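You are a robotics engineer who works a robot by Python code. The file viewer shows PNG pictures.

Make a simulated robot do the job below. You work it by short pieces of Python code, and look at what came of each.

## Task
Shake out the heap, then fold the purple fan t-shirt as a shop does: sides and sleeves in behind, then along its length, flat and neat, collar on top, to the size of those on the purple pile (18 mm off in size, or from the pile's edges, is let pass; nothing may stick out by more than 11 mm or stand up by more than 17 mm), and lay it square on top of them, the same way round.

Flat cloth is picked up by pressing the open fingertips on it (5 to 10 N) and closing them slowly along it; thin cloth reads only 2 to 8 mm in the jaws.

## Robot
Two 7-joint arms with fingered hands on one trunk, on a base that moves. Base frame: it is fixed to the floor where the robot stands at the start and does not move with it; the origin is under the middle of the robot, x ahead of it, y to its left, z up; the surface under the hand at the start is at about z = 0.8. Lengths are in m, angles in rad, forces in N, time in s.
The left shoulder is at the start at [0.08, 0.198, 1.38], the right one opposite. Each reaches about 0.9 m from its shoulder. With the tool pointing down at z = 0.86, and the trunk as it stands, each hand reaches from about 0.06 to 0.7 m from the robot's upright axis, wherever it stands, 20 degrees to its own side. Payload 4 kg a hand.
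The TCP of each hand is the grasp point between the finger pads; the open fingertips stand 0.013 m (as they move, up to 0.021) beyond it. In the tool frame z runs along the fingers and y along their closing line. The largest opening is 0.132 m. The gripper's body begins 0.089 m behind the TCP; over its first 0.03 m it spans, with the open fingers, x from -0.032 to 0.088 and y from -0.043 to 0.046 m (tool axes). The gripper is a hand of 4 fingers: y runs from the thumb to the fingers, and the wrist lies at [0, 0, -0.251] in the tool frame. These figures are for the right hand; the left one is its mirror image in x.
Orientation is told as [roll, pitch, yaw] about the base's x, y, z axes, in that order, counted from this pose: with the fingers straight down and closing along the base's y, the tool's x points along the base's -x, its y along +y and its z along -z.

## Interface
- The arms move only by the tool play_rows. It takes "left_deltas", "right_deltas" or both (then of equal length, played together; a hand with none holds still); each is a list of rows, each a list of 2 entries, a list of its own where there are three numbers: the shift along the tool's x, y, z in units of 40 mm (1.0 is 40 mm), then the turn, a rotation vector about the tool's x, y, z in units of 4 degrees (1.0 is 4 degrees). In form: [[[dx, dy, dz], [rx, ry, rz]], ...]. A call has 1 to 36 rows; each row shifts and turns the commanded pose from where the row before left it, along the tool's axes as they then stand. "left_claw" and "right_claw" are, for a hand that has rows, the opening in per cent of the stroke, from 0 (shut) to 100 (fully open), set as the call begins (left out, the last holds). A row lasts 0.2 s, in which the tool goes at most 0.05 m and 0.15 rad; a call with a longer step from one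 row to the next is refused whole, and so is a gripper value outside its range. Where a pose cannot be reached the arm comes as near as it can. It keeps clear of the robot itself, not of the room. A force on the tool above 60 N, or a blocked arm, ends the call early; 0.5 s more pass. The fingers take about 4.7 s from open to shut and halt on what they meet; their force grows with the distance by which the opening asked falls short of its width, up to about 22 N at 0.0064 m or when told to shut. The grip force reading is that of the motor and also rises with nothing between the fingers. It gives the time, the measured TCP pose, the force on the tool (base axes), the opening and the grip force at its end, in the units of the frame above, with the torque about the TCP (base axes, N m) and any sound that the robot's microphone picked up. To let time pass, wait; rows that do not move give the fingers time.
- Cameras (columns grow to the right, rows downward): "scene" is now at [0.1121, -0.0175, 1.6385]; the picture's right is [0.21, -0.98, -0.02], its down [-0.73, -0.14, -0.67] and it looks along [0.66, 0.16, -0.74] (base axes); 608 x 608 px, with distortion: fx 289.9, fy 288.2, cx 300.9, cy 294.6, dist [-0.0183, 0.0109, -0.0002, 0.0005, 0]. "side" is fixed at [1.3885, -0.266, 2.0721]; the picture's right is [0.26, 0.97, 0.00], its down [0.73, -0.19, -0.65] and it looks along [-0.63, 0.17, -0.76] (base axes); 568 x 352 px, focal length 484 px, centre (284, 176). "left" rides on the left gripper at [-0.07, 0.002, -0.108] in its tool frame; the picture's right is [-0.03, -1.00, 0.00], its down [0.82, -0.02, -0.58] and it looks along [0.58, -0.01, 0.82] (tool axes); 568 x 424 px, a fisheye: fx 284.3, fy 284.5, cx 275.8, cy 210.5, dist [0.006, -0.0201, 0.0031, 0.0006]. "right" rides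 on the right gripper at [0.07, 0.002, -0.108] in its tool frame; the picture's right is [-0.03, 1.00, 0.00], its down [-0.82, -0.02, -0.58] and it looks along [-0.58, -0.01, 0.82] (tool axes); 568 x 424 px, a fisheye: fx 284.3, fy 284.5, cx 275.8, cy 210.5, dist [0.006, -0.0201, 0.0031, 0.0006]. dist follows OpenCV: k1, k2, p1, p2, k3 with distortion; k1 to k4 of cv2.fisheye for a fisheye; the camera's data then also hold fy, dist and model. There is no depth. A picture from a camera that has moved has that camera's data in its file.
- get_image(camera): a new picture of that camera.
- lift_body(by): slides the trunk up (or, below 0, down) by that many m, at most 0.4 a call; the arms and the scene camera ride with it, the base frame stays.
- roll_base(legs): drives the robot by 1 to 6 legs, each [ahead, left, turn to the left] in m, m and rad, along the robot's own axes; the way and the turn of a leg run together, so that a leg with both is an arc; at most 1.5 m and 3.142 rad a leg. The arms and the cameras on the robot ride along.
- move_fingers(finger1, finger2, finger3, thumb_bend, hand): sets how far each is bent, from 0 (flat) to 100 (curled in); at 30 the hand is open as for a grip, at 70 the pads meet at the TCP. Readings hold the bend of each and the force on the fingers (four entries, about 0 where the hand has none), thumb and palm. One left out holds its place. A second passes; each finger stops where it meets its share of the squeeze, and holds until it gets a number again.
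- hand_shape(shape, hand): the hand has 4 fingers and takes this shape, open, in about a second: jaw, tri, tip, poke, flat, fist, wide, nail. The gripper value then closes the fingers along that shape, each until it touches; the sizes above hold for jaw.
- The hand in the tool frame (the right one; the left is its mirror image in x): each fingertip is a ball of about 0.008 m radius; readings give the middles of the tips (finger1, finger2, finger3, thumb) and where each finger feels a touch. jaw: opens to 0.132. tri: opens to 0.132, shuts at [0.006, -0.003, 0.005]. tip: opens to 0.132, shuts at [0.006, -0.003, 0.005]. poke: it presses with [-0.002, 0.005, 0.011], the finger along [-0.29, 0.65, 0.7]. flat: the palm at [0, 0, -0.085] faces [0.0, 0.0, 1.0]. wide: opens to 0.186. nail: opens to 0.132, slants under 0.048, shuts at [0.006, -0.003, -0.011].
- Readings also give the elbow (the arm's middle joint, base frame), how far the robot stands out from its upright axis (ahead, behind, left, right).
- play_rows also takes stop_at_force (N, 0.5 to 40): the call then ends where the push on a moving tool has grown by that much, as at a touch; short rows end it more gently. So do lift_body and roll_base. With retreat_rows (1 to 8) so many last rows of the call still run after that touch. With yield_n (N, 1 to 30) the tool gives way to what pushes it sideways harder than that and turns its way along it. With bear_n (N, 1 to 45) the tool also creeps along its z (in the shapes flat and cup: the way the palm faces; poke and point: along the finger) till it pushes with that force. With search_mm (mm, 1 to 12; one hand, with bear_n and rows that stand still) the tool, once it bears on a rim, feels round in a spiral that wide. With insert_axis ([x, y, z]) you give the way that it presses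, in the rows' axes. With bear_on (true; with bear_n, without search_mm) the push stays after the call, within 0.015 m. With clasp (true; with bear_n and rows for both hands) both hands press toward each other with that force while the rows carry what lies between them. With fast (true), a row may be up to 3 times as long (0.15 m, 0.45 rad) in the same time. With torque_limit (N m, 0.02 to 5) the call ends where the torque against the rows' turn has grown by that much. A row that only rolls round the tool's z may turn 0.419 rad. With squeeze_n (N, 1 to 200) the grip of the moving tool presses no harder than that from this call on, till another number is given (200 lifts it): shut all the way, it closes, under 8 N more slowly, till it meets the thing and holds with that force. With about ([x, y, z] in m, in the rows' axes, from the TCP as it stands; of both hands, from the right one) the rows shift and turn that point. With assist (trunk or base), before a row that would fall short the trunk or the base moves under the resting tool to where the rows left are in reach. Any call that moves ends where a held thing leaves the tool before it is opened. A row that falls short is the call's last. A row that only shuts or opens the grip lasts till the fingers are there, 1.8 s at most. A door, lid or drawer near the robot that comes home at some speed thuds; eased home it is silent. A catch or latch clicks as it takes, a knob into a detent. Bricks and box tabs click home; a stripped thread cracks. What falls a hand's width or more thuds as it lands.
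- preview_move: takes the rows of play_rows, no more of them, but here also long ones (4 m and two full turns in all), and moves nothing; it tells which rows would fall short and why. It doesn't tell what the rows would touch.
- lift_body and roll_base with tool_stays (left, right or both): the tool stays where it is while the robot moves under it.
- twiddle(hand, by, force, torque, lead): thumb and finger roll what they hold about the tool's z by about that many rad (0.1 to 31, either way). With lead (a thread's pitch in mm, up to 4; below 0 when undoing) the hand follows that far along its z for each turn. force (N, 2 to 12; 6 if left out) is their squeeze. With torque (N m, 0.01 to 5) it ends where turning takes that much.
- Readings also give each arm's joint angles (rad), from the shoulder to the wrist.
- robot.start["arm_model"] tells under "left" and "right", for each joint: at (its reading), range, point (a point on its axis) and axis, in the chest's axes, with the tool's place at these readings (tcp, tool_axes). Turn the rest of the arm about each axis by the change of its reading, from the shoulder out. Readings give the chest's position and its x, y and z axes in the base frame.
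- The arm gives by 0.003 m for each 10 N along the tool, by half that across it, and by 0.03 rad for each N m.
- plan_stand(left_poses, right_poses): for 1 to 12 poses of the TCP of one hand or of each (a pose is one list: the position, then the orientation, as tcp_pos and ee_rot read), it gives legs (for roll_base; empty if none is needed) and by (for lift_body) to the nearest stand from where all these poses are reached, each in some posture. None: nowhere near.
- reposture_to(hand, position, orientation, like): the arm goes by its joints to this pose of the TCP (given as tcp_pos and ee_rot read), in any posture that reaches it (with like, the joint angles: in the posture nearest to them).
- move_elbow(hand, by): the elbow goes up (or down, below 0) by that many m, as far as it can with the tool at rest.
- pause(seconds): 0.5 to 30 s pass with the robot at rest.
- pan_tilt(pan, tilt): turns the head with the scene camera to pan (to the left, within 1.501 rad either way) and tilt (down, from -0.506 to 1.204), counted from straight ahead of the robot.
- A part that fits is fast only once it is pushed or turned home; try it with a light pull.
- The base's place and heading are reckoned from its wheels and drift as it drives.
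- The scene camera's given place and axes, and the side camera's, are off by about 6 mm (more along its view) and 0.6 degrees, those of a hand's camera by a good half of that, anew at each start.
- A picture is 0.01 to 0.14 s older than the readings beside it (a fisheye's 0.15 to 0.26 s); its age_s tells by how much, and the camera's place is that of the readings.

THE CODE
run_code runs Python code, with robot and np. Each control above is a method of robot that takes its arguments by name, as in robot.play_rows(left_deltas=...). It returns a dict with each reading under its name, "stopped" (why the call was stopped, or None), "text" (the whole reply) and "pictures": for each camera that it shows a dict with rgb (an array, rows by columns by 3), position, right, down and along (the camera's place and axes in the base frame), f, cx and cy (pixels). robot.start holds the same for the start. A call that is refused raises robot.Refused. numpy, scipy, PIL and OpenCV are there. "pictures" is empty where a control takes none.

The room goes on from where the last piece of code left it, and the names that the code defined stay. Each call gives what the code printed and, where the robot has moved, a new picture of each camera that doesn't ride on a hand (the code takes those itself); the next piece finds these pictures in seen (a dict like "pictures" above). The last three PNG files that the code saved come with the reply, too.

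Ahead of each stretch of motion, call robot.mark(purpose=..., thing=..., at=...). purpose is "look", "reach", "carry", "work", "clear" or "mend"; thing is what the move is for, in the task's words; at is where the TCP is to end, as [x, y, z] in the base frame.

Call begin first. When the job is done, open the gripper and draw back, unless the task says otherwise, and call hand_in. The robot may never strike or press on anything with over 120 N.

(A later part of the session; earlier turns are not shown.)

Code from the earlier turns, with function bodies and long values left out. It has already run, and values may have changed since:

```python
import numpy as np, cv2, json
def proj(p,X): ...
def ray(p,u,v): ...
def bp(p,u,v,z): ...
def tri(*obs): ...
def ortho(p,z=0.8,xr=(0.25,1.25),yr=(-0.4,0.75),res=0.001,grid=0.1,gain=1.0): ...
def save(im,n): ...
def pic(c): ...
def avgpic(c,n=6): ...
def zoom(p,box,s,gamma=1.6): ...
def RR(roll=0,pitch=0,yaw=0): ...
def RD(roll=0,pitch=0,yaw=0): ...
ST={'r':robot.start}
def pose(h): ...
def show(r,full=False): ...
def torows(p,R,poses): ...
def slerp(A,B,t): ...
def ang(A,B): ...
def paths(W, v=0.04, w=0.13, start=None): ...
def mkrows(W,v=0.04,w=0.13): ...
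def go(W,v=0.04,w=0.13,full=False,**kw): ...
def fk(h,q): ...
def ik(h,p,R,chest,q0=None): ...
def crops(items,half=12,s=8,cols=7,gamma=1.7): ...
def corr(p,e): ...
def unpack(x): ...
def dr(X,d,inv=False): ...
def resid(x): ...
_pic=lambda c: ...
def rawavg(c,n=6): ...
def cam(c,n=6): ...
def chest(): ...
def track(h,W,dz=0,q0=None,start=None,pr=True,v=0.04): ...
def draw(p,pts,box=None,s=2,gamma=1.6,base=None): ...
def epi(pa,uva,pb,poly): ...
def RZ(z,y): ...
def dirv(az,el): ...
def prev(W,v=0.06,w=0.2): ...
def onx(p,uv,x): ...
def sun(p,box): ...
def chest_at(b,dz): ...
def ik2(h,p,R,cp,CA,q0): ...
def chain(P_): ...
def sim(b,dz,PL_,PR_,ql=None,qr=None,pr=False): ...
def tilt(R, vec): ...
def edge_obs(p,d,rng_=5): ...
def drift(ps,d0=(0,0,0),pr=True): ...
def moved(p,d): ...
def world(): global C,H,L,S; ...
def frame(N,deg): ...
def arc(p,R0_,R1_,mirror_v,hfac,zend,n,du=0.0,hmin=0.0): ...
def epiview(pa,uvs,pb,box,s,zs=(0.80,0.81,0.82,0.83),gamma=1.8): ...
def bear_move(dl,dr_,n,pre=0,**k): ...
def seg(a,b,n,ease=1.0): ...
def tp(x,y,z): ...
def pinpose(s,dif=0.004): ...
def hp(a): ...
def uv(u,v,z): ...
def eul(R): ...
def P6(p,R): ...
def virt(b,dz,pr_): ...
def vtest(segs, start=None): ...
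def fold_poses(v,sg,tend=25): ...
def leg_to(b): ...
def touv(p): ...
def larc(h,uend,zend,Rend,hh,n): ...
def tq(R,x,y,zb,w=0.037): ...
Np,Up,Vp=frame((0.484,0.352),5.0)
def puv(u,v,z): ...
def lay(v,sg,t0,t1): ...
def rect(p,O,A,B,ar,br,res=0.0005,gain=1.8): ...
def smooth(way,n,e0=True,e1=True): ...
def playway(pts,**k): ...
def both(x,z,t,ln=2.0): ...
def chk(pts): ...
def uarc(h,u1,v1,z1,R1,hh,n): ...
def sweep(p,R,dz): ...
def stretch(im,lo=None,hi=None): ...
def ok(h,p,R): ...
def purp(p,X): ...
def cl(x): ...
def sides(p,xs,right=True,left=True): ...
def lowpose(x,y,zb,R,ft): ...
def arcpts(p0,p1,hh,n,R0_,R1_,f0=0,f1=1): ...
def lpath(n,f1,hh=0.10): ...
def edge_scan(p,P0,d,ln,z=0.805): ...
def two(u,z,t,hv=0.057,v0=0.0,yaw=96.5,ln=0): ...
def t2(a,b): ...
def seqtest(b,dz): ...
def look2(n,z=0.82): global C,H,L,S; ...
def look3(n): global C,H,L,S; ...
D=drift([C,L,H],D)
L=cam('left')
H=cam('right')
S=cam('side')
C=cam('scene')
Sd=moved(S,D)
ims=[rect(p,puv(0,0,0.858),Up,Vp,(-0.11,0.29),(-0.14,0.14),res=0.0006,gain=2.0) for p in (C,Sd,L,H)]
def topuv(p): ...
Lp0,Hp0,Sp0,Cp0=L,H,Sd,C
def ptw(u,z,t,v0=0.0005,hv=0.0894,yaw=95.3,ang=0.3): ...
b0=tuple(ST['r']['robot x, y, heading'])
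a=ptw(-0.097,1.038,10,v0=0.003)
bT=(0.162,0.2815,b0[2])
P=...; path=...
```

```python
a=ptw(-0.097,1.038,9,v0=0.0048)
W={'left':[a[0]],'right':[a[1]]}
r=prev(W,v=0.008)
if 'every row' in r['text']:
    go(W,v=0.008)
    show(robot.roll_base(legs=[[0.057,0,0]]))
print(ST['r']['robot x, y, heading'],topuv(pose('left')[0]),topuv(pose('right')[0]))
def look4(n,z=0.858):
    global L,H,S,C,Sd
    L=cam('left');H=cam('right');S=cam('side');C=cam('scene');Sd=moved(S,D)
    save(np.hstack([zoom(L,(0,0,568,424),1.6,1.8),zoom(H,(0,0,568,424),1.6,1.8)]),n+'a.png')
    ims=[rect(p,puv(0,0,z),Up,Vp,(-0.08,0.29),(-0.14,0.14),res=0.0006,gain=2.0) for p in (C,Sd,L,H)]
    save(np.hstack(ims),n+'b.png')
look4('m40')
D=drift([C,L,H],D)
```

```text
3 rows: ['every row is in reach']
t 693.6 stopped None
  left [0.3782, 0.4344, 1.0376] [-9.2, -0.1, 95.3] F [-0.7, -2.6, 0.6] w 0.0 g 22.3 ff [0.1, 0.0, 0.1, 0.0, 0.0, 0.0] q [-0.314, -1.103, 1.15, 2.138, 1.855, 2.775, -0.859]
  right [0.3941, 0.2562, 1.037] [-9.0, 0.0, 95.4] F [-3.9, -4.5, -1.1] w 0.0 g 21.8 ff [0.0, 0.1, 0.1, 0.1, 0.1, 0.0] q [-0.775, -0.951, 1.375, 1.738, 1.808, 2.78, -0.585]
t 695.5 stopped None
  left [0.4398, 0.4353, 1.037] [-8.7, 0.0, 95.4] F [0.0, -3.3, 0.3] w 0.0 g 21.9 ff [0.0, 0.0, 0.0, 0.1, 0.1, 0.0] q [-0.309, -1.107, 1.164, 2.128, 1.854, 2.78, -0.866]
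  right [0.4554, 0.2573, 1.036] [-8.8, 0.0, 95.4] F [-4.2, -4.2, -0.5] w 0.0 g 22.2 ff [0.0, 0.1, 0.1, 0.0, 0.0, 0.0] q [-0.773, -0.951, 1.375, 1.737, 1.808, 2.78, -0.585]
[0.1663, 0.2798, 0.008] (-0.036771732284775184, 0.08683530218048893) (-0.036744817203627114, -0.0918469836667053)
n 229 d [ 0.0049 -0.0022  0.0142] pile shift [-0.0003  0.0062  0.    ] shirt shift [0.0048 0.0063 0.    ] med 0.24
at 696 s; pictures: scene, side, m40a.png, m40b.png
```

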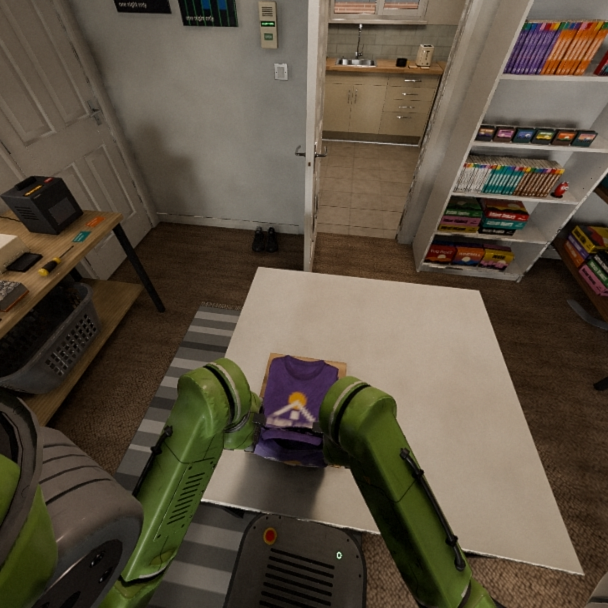

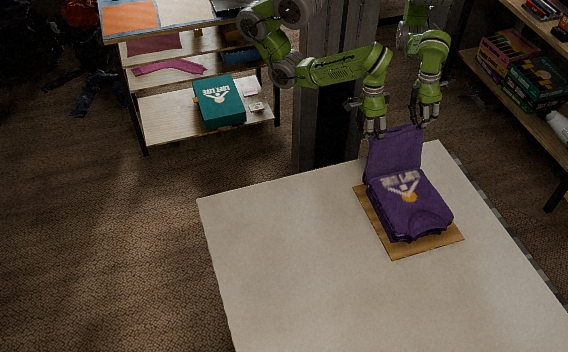

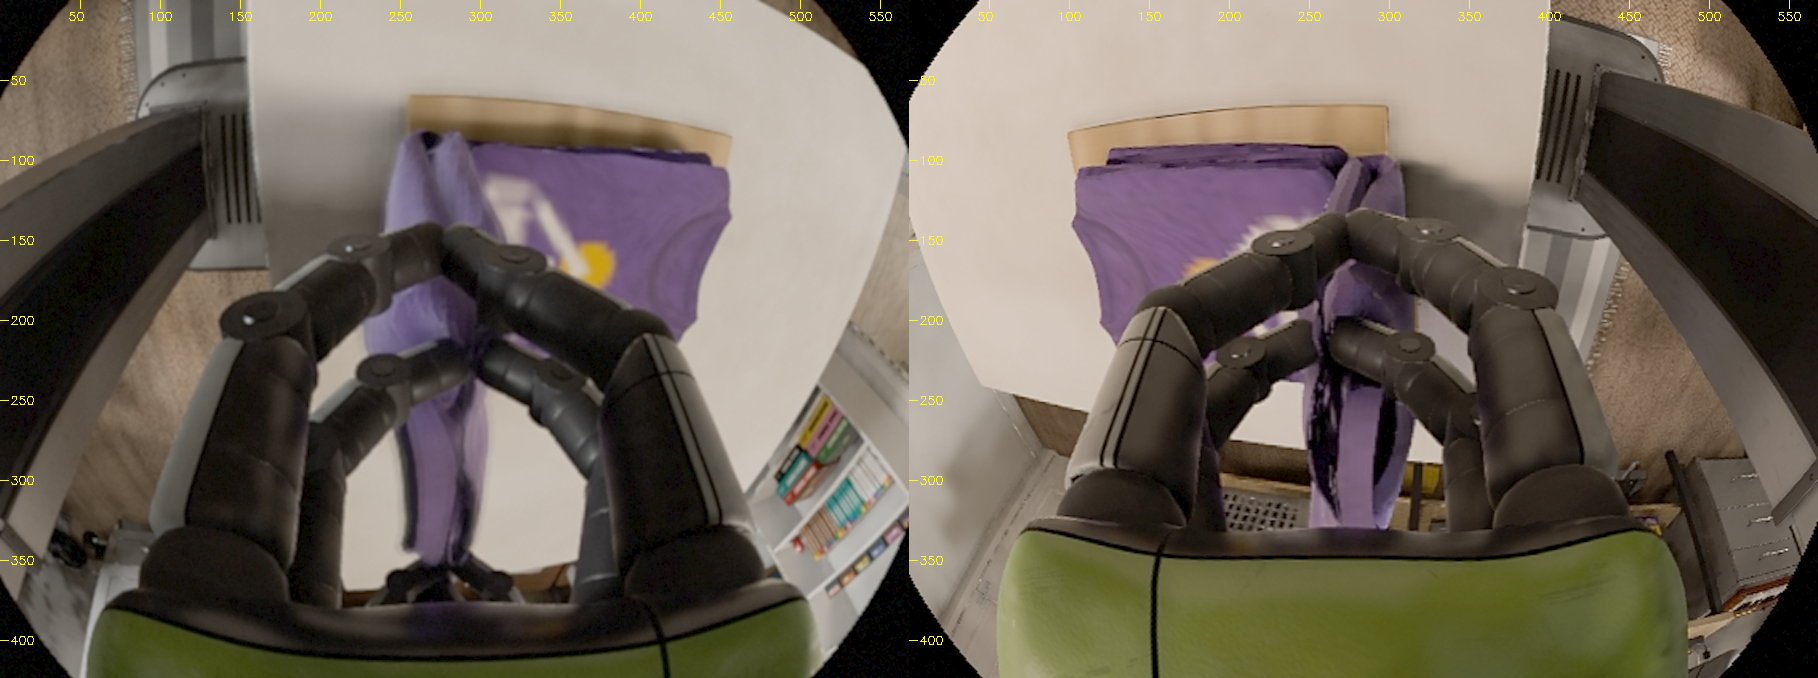

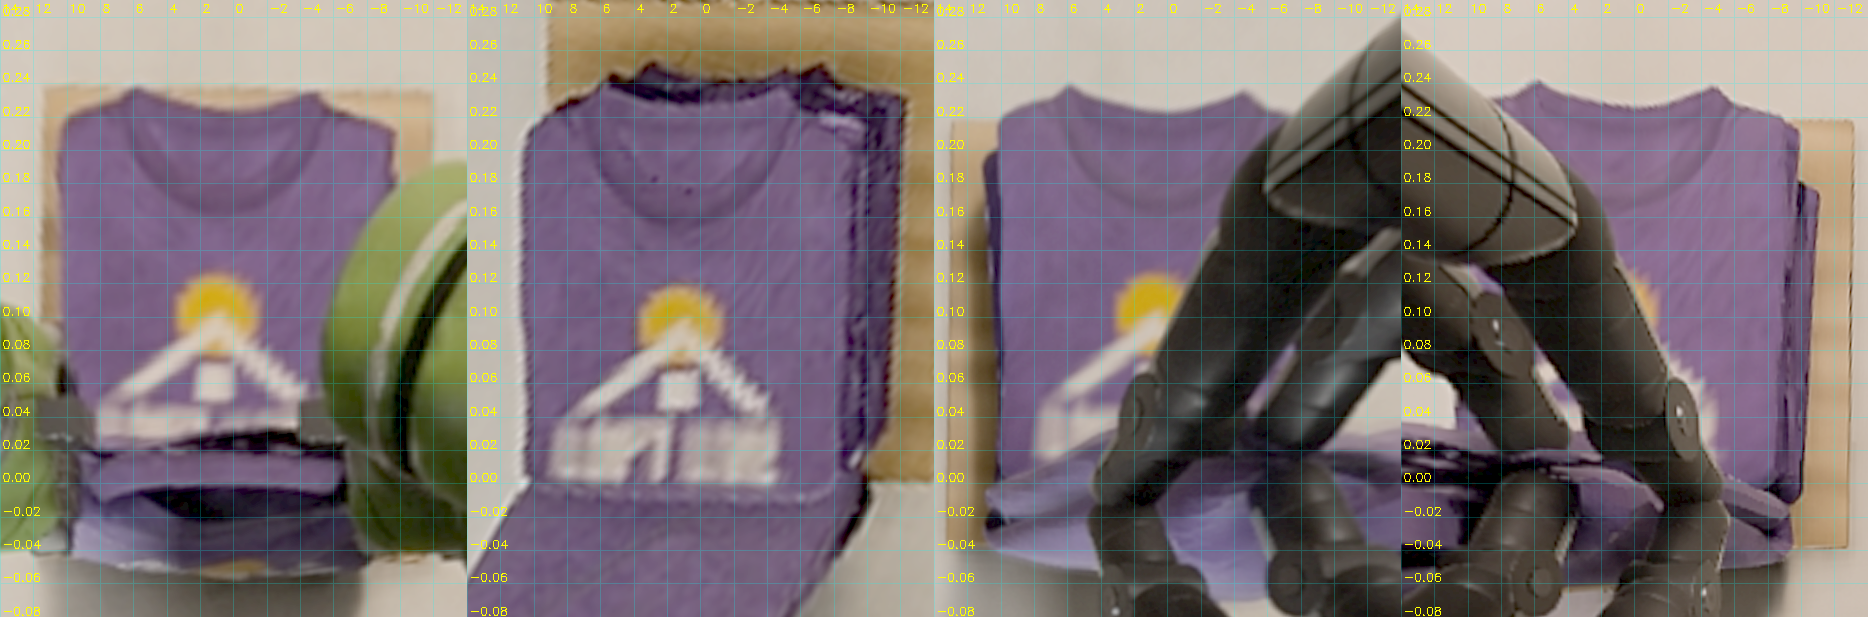

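```python
path=[(-0.005,1.036,5,-0.0025),(0.04,1.026,1,-0.002),(0.085,0.998,-5,-0.0015),(0.125,0.962,-11,-0.001)]
P=[ptw(u_,z_,t_,v0=v_) for u_,z_,t_,v_ in path]
W={'left':[x[0] for x in P],'right':[x[1] for x in P]}
r=prev(W,v=0.01)
if 'every row' in r['text']: go(W,v=0.01)
look4('m41')
ims=[rect(L,puv(0,0.10,0),np.array([0,0,1.]),Up,(0.79,1.0),(-0.06,0.2),res=0.0005,gain=2.0),
     rect(H,puv(0,-0.09,0),np.array([0,0,1.]),Up,(0.79,1.0),(-0.06,0.2),res=0.0005,gain=2.0),
     rect(Sd,puv(0,-0.09,0),np.array([0,0,1.]),Up,(0.79,1.0),(-0.06,0.2),res=0.0005,gain=2.0)]
save(np.hstack(ims),'m42.png')
```

```text
21 rows: ['every row is in reach']
t 701.2 stopped None
  left [0.5972, 0.451, 0.9633] [10.9, -0.2, 95.1] F [-0.5, -3.9, -0.5] w 0.0 g 21.5 ff [0.1, 0.1, 0.0, 0.0, 0.0, 0.0] q [-0.077, -0.339, 1.285, 0.918, 1.911, 2.822, -1.094]
  right [0.6139, 0.2724, 0.9628] [11.1, 0.1, 95.5] F [-4.7, -7.1, -1.5] w 0.0 g 21.6 ff [0.0, 0.0, 0.1, 0.0, 0.0, 0.0] q [-0.421, -0.072, 1.161, 0.73, 2.096, 2.66, -0.754]
at 701 s; pictures: scene, side, m41a.png, m41b.png, m42.png
```

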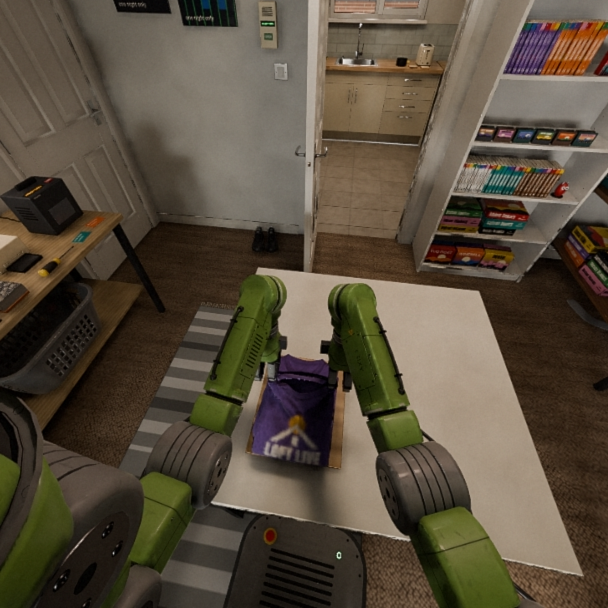

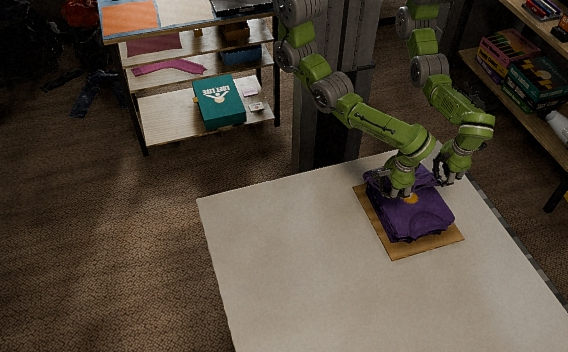

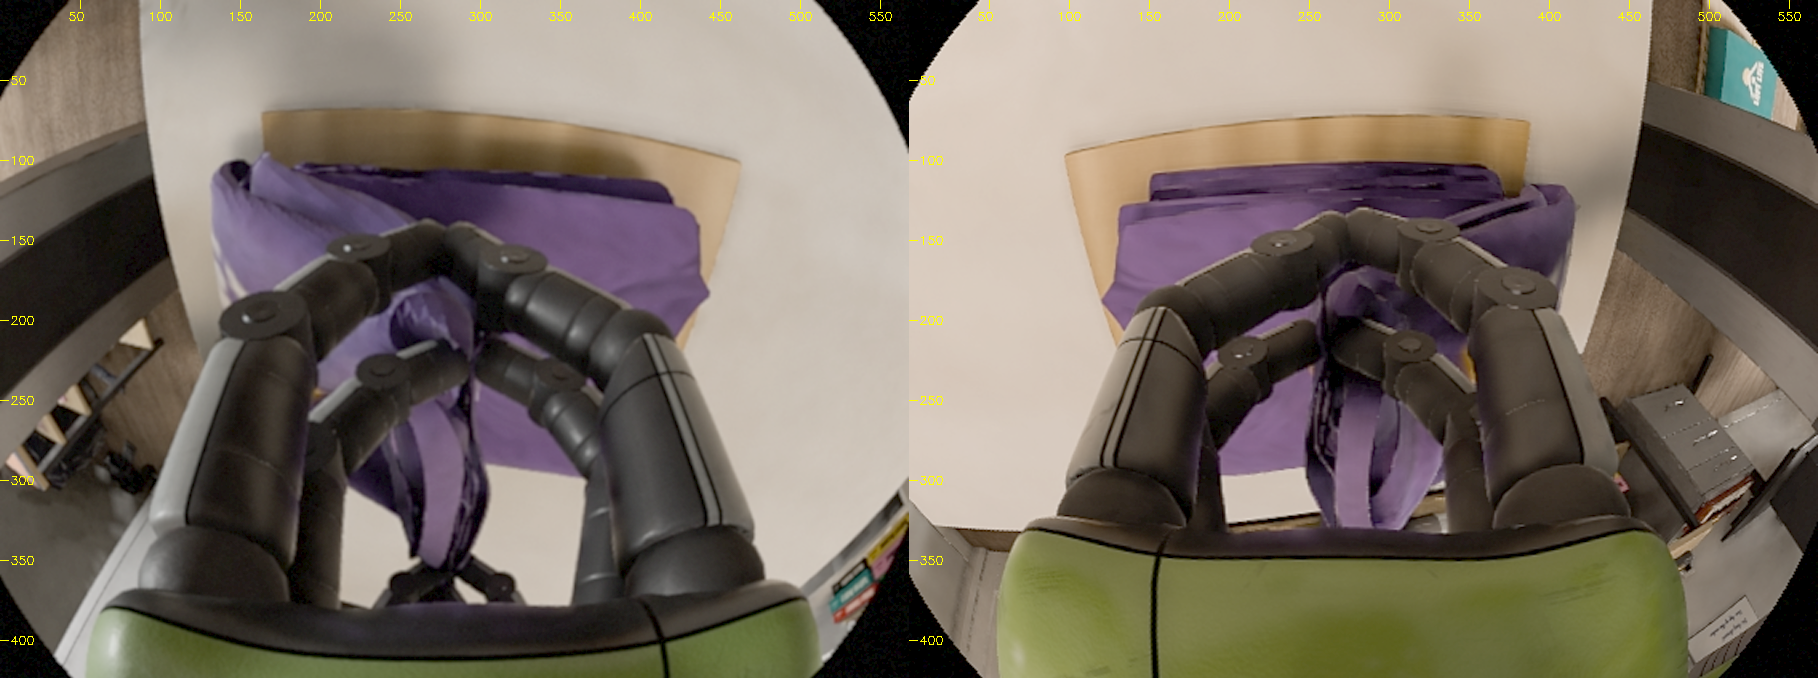

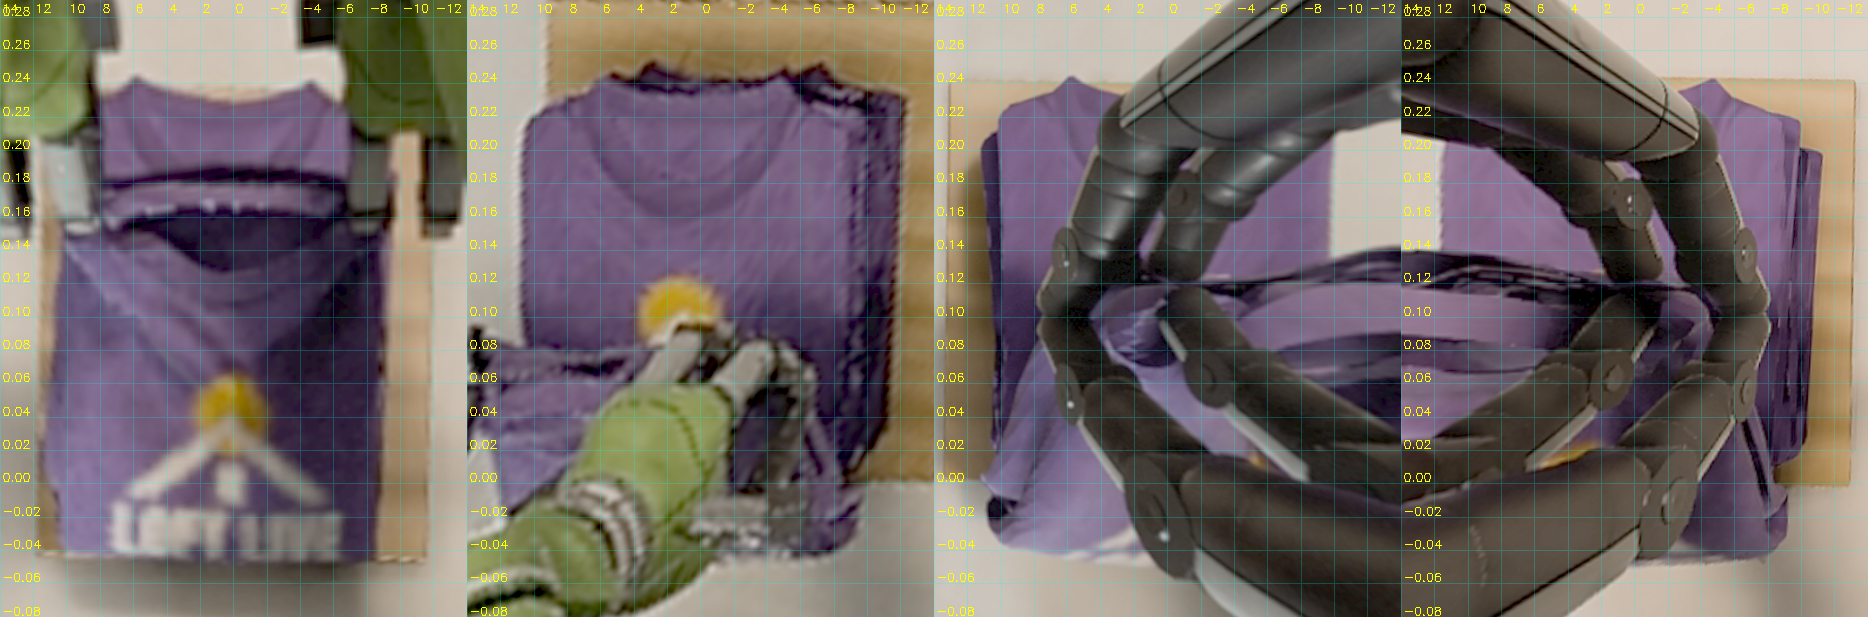

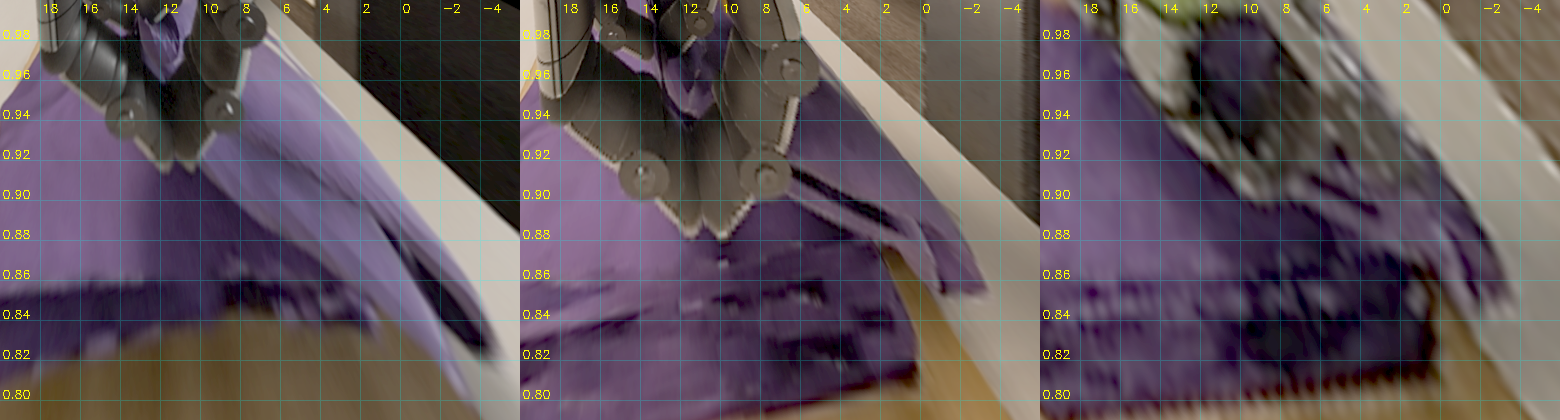

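```python
a=zoom(Sp0,(345,160,470,262),7,2.2);b=zoom(Sd,(345,160,470,262),7,2.2)
save(np.hstack([a,b]),'m43.png')
save(np.hstack([zoom(L,(120,70,470,200),2.7,2.4),zoom(H,(80,70,430,200),2.7,2.4)]),'m44.png')
save(zoom(C,(235,340,355,480),7,2.2),'m45.png')
```

```text
at 701 s; pictures: m43.png, m44.png, m45.png
```

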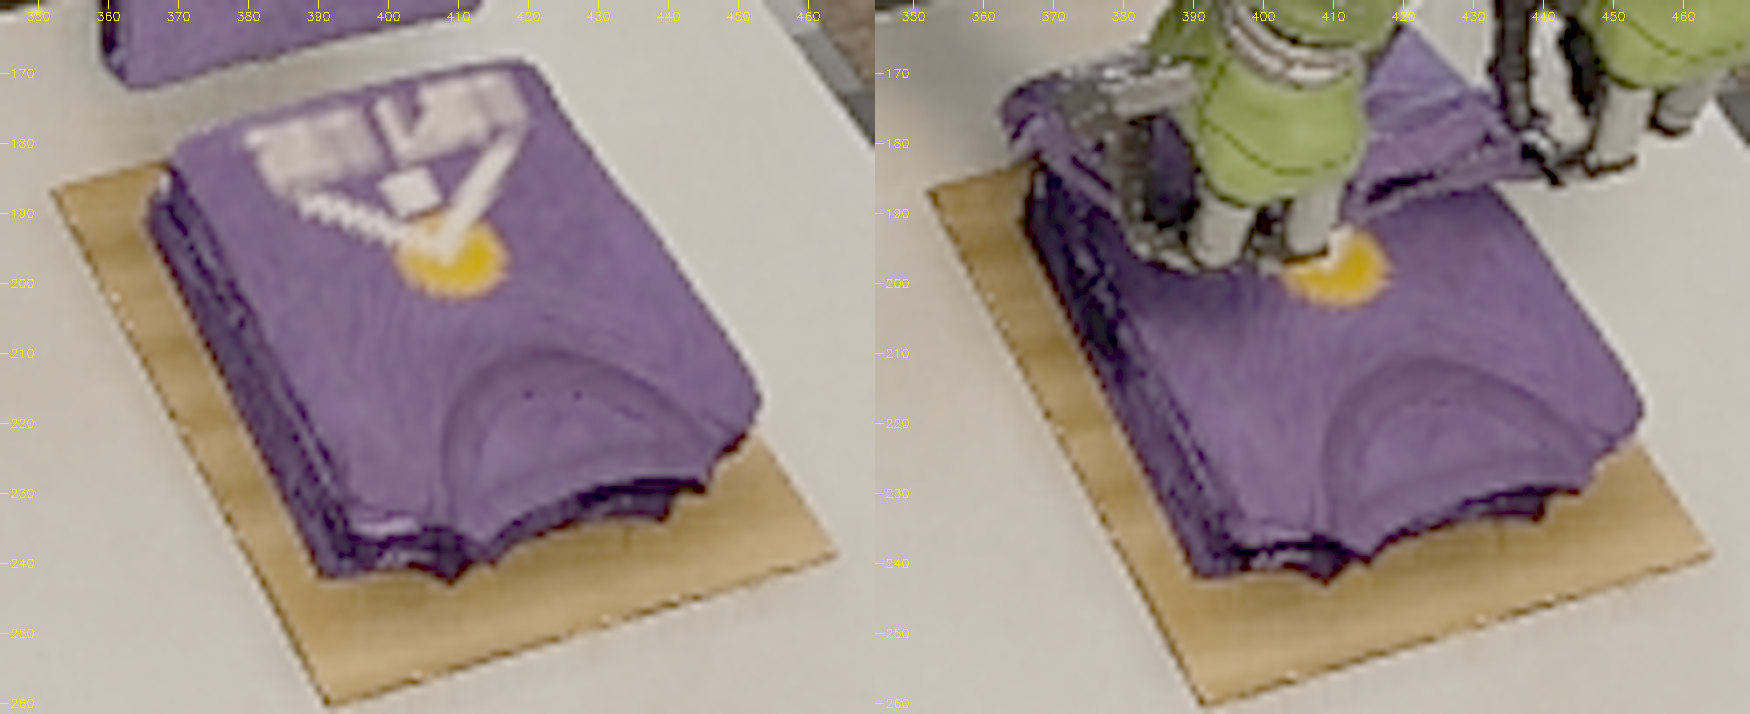

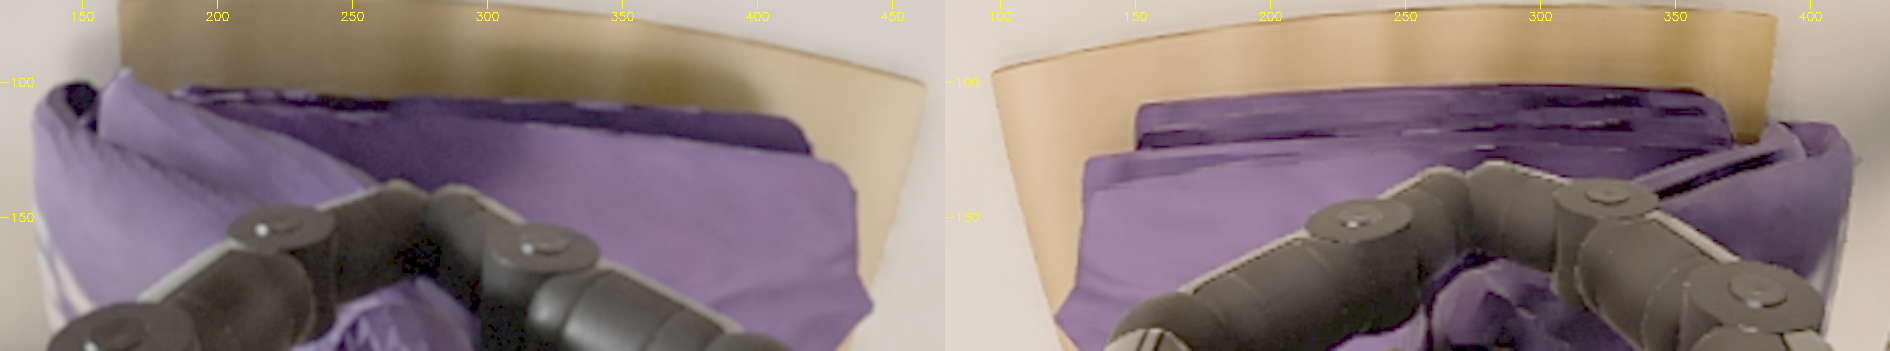

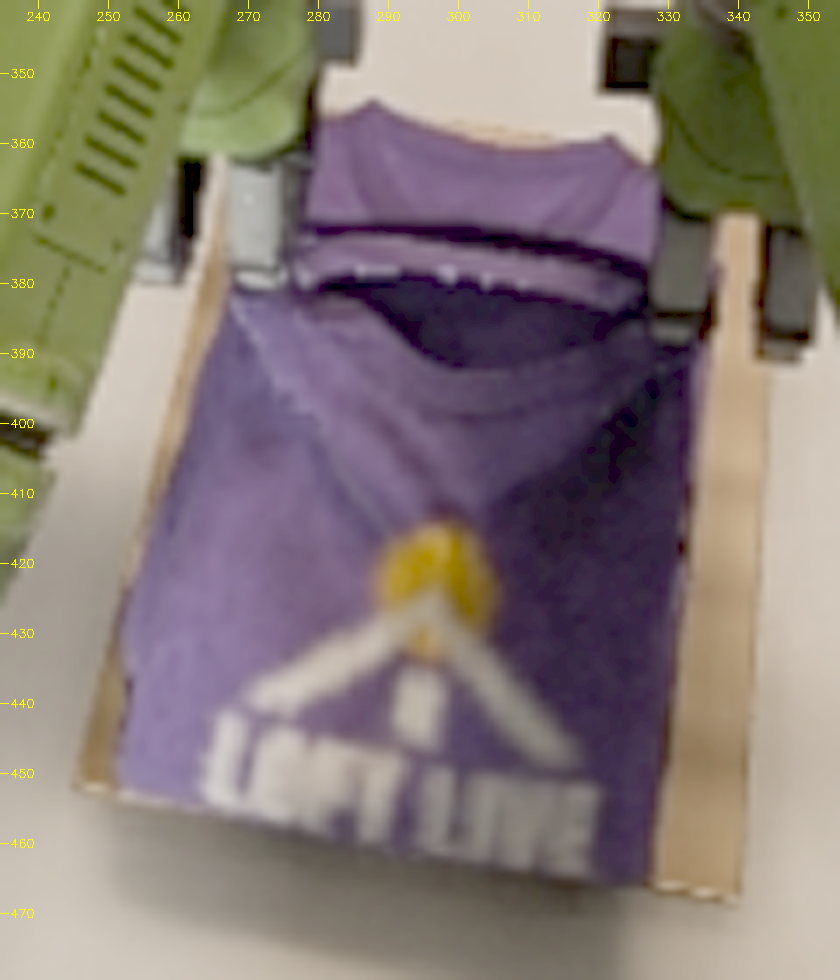

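```python
def arcp(phi,d,t,v0,ang=1.0,c=(0.009,0.853)):
    pu=c[0]+d*np.cos(np.radians(phi));pz=c[1]+d*np.sin(np.radians(phi));tt=np.radians(t)
    u_=pu-0.005*np.sin(tt)-0.008*np.cos(tt); z_=pz+0.005*np.cos(tt)-0.008*np.sin(tt)
    return ptw(u_,z_,t,v0=v0,ang=ang,yaw=95+ang),(round(u_,4),round(z_,4))
up=[(52,0.163,-6,-0.0015,0.5),(63,0.168,-1,-0.002,0.7),(71,0.178,2,-0.003,0.9),(75,0.189,4,-0.004,1.0),(74,0.196,4,-0.0038,1.0)]
P=[arcp(*x) for x in up];print([x[1] for x in P])
W={'left':[x[0][0] for x in P],'right':[x[0][1] for x in P]}
r=prev(W,v=0.008)
if 'every row' in r['text']:
    robot.mark(purpose='mend',thing='folded purple fan t-shirt: take up the overhang without dragging the pile',at=puv(0.055,0,1.046).round(3).tolist())
    go(W,v=0.008)
    look4('m46')
    ims=[rect(L,puv(0,0.10,0),np.array([0,0,1.]),Up,(0.79,1.0),(-0.06,0.2),res=0.0005,gain=2.0),
         rect(H,puv(0,-0.09,0),np.array([0,0,1.]),Up,(0.79,1.0),(-0.06,0.2),res=0.0005,gain=2.0),
         rect(Sd,puv(0,-0.09,0),np.array([0,0,1.]),Up,(0.79,1.0),(-0.06,0.2),res=0.0005,gain=2.0)]
    save(np.hstack(ims),'m47.png')
```

```text
[(np.float64(0.1019), np.float64(0.9873)), (np.float64(0.0774), np.float64(1.0078)), (np.float64(0.0588), np.float64(1.026)), (np.float64(0.0496), np.float64(1.04)), (np.float64(0.0547), np.float64(1.0458))]
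17 rows: ['every row is in reach']
t 705.2 stopped None
  left [0.53, 0.4414, 1.0457] [-3.9, 0.1, 95.9] F [-1.1, -3.5, -0.3] w 0.0 g 22.0 ff [0.0, 0.0, 0.0, 0.0, 0.0, 0.1] q [-0.159, -0.876, 1.496, 1.511, 1.819, 2.871, -1.066]
  right [0.5478, 0.2636, 1.0455] [-4.0, 0.0, 95.6] F [-4.0, -6.1, -0.4] w 0.0 g 21.8 ff [0.0, 0.0, 0.0, 0.0, 0.1, 0.0] q [-0.543, -0.667, 1.573, 1.168, 1.969, 2.688, -0.695]
at 705 s; pictures: scene, side, m46a.png, m46b.png, m47.png
```

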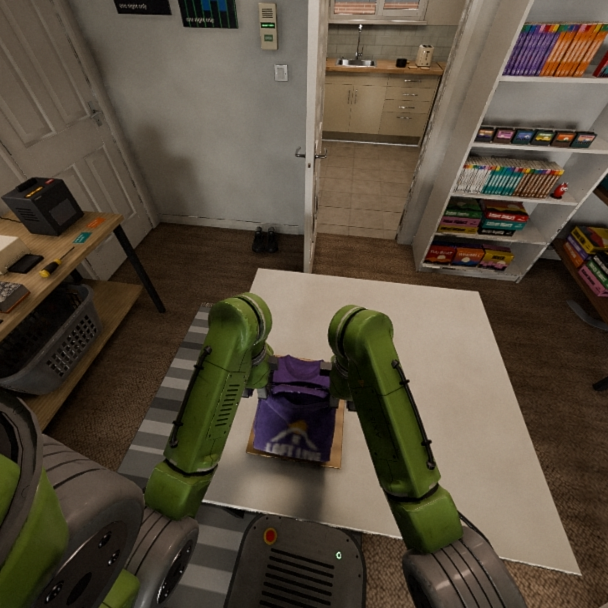

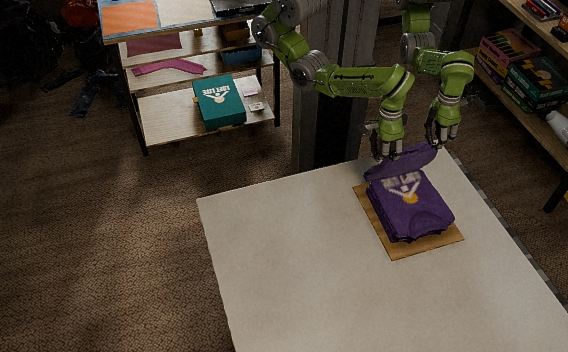

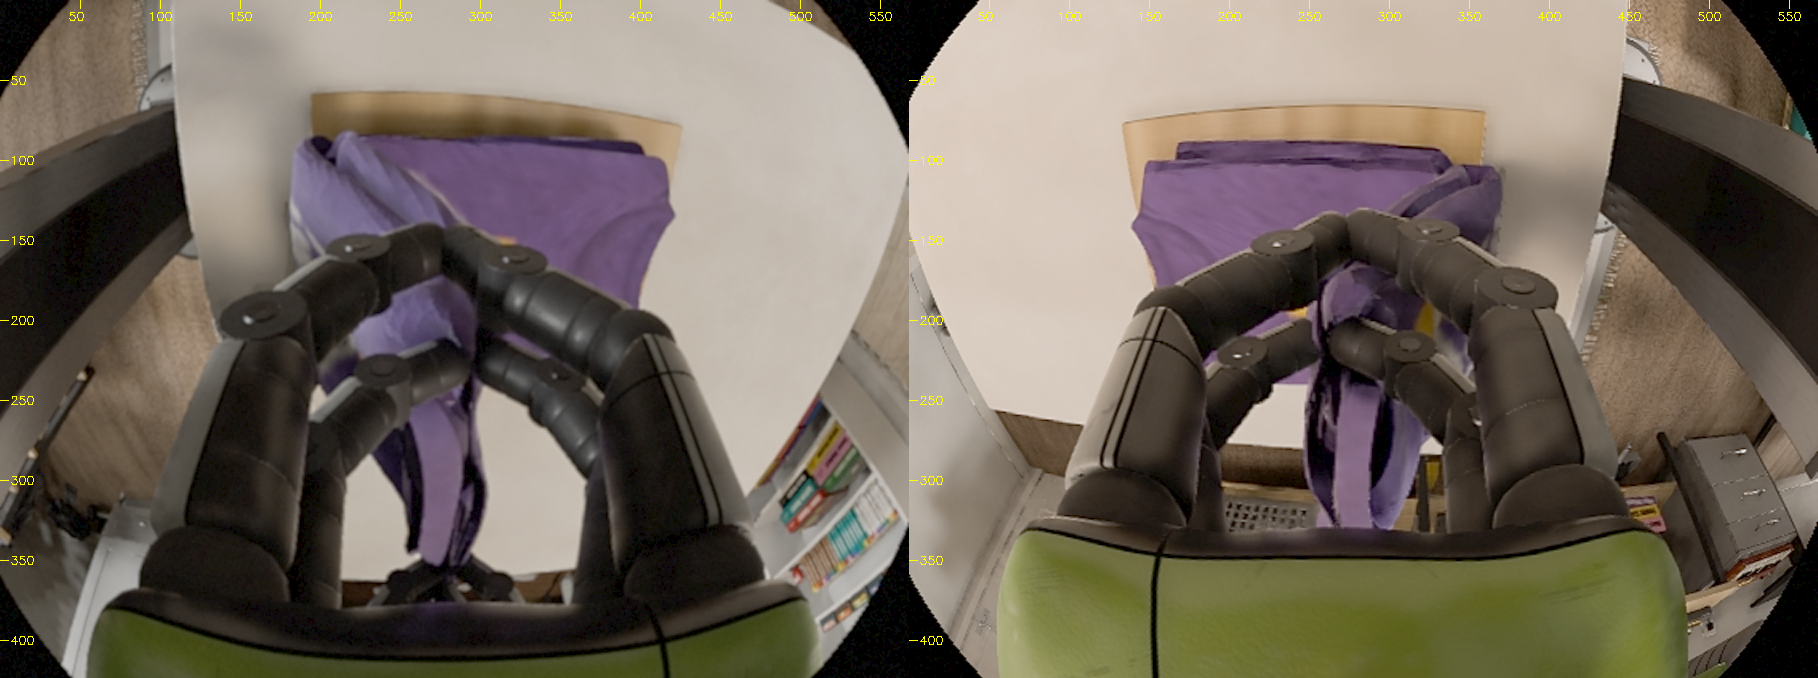

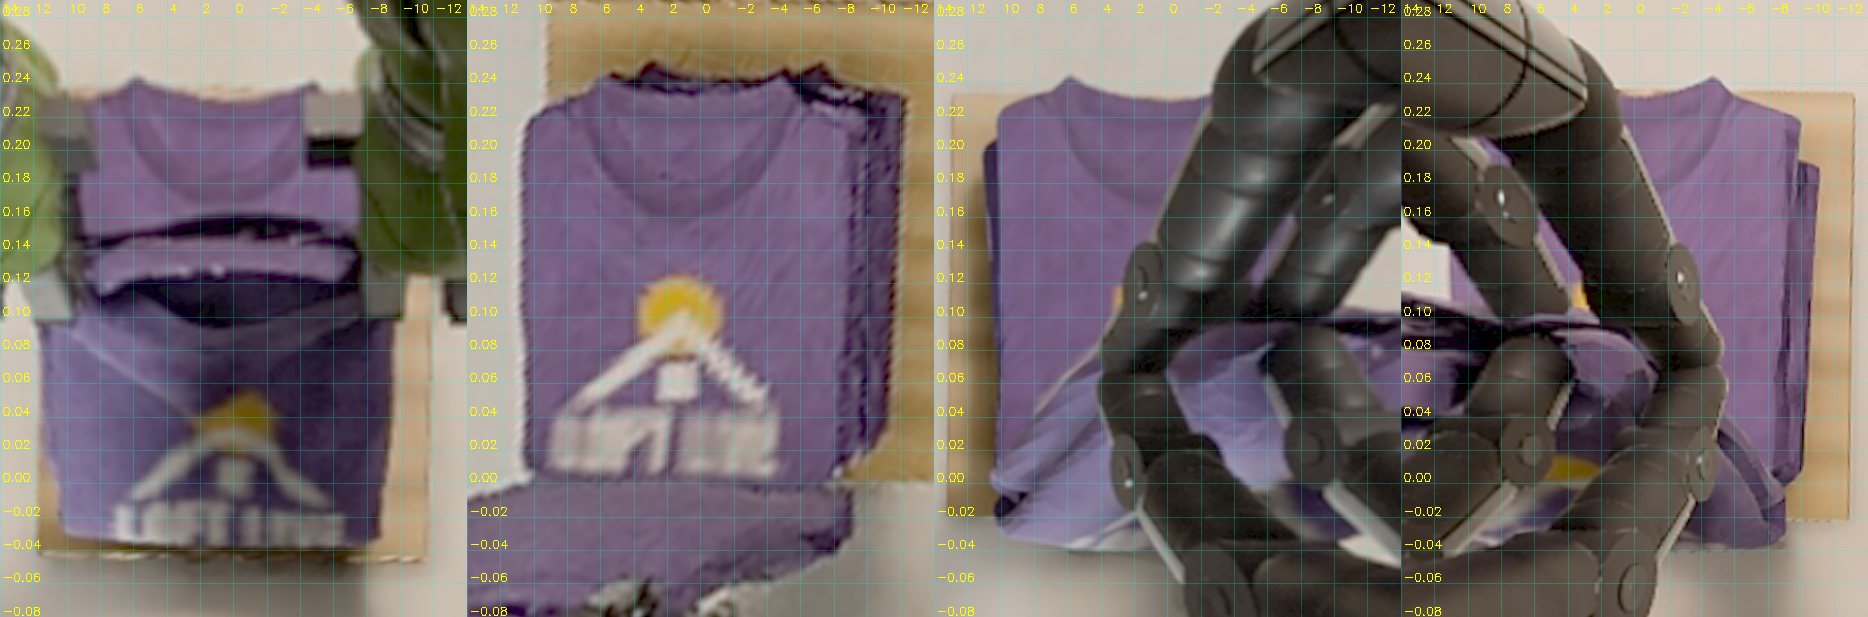

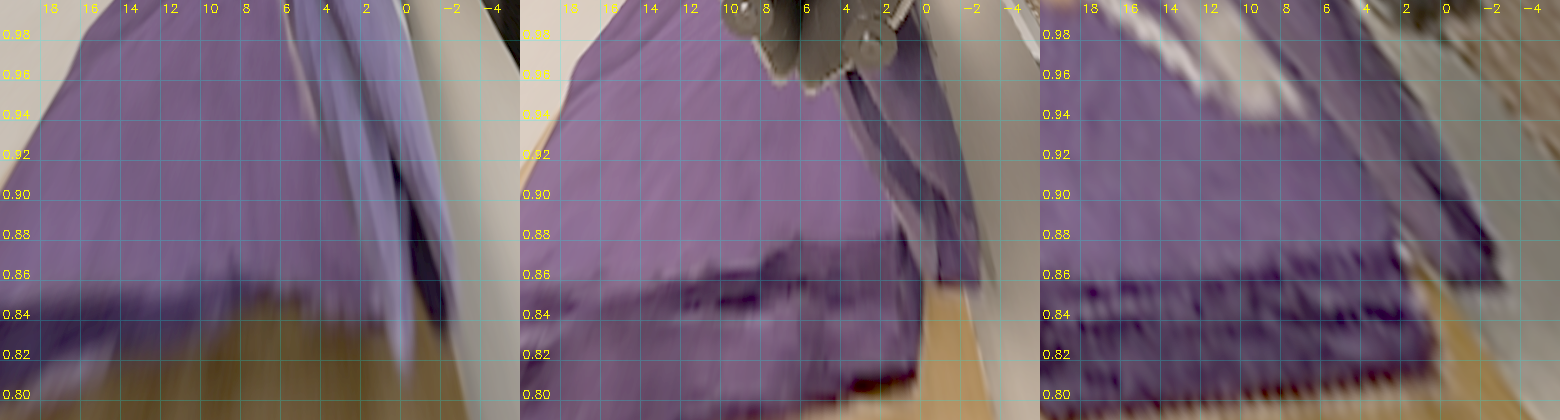

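```python
def arcq(al,l,rho,t,ang=1.0,c=(0.009,0.853),dv=0.0):
    a_=np.radians(al);tt=np.radians(t)
    pu=c[0]+l*np.cos(a_)-rho*np.sin(a_);pz=c[1]+l*np.sin(a_)+rho*np.cos(a_)
    u_=pu-0.005*np.sin(tt)-0.008*np.cos(tt); z_=pz+0.005*np.cos(tt)-0.008*np.sin(tt)
    return ptw(u_,z_,t,v0=-0.0045+0.0175*u_+dv,ang=ang,yaw=95+ang),(round(u_,4),round(z_,4))
dn=[(64,0.1995,0.0283,3.5),(57,0.1985,0.027,0),(48,0.1965,0.026,-5),(39,0.1945,0.025,-10),(30,0.1925,0.024,-15),(21,0.1905,0.023,-18),(12,0.1885,0.022,-21)]
P=[arcq(*x) for x in dn];print([x[1] for x in P])
W={'left':[x[0][0] for x in P],'right':[x[0][1] for x in P]}
r=prev(W,v=0.008)
if 'every row' in r['text']:
    robot.mark(purpose='carry',thing='folded purple fan t-shirt onto the pile',at=puv(0.19,0,0.89).round(3).tolist())
    go(W,v=0.009)
    look4('m48',0.875)
    ims=[rect(L,puv(0,0.10,0),np.array([0,0,1.]),Up,(0.79,0.96),(-0.06,0.26),res=0.00052,gain=2.0),
         rect(H,puv(0,-0.09,0),np.array([0,0,1.]),Up,(0.79,0.96),(-0.06,0.26),res=0.00052,gain=2.0),
         rect(Sd,puv(0,-0.09,0),np.array([0,0,1.]),Up,(0.79,0.96),(-0.06,0.26),res=0.00052,gain=2.0)]
    save(np.hstack(ims),'m49.png')
```

```text
[(np.float64(0.0627), np.float64(1.0492)), (np.float64(0.0865), np.float64(1.0392)), (np.float64(0.1136), np.float64(1.0221)), (np.float64(0.1374), np.float64(1.0011)), (np.float64(0.1573), np.float64(0.9769)), (np.float64(0.1725), np.float64(0.95)), (np.float64(0.1831), np.float64(0.9212))]
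27 rows: ['every row is in reach']
t 711.0 stopped None
  left [0.6571, 0.4567, 0.9208] [21.0, -0.3, 96.0] F [-0.5, -2.2, -1.1] w 0.0 g 22.2 ff [0.0, 0.0, 0.1, 0.0, 0.0, 0.0] q [-0.044, 0.213, 0.812, 0.63, 2.037, 2.705, -1.005]
  right [0.676, 0.2796, 0.9213] [20.8, -0.3, 96.0] F [-4.9, -6.1, 0.1] w 0.0 g 22.3 ff [0.0, 0.0, 0.1, 0.0, 0.1, 0.0] q [-0.36, 0.534, 0.564, 0.456, 2.307, 2.438, -0.654]
at 711 s; pictures: scene, side, m48a.png, m48b.png, m49.png
```

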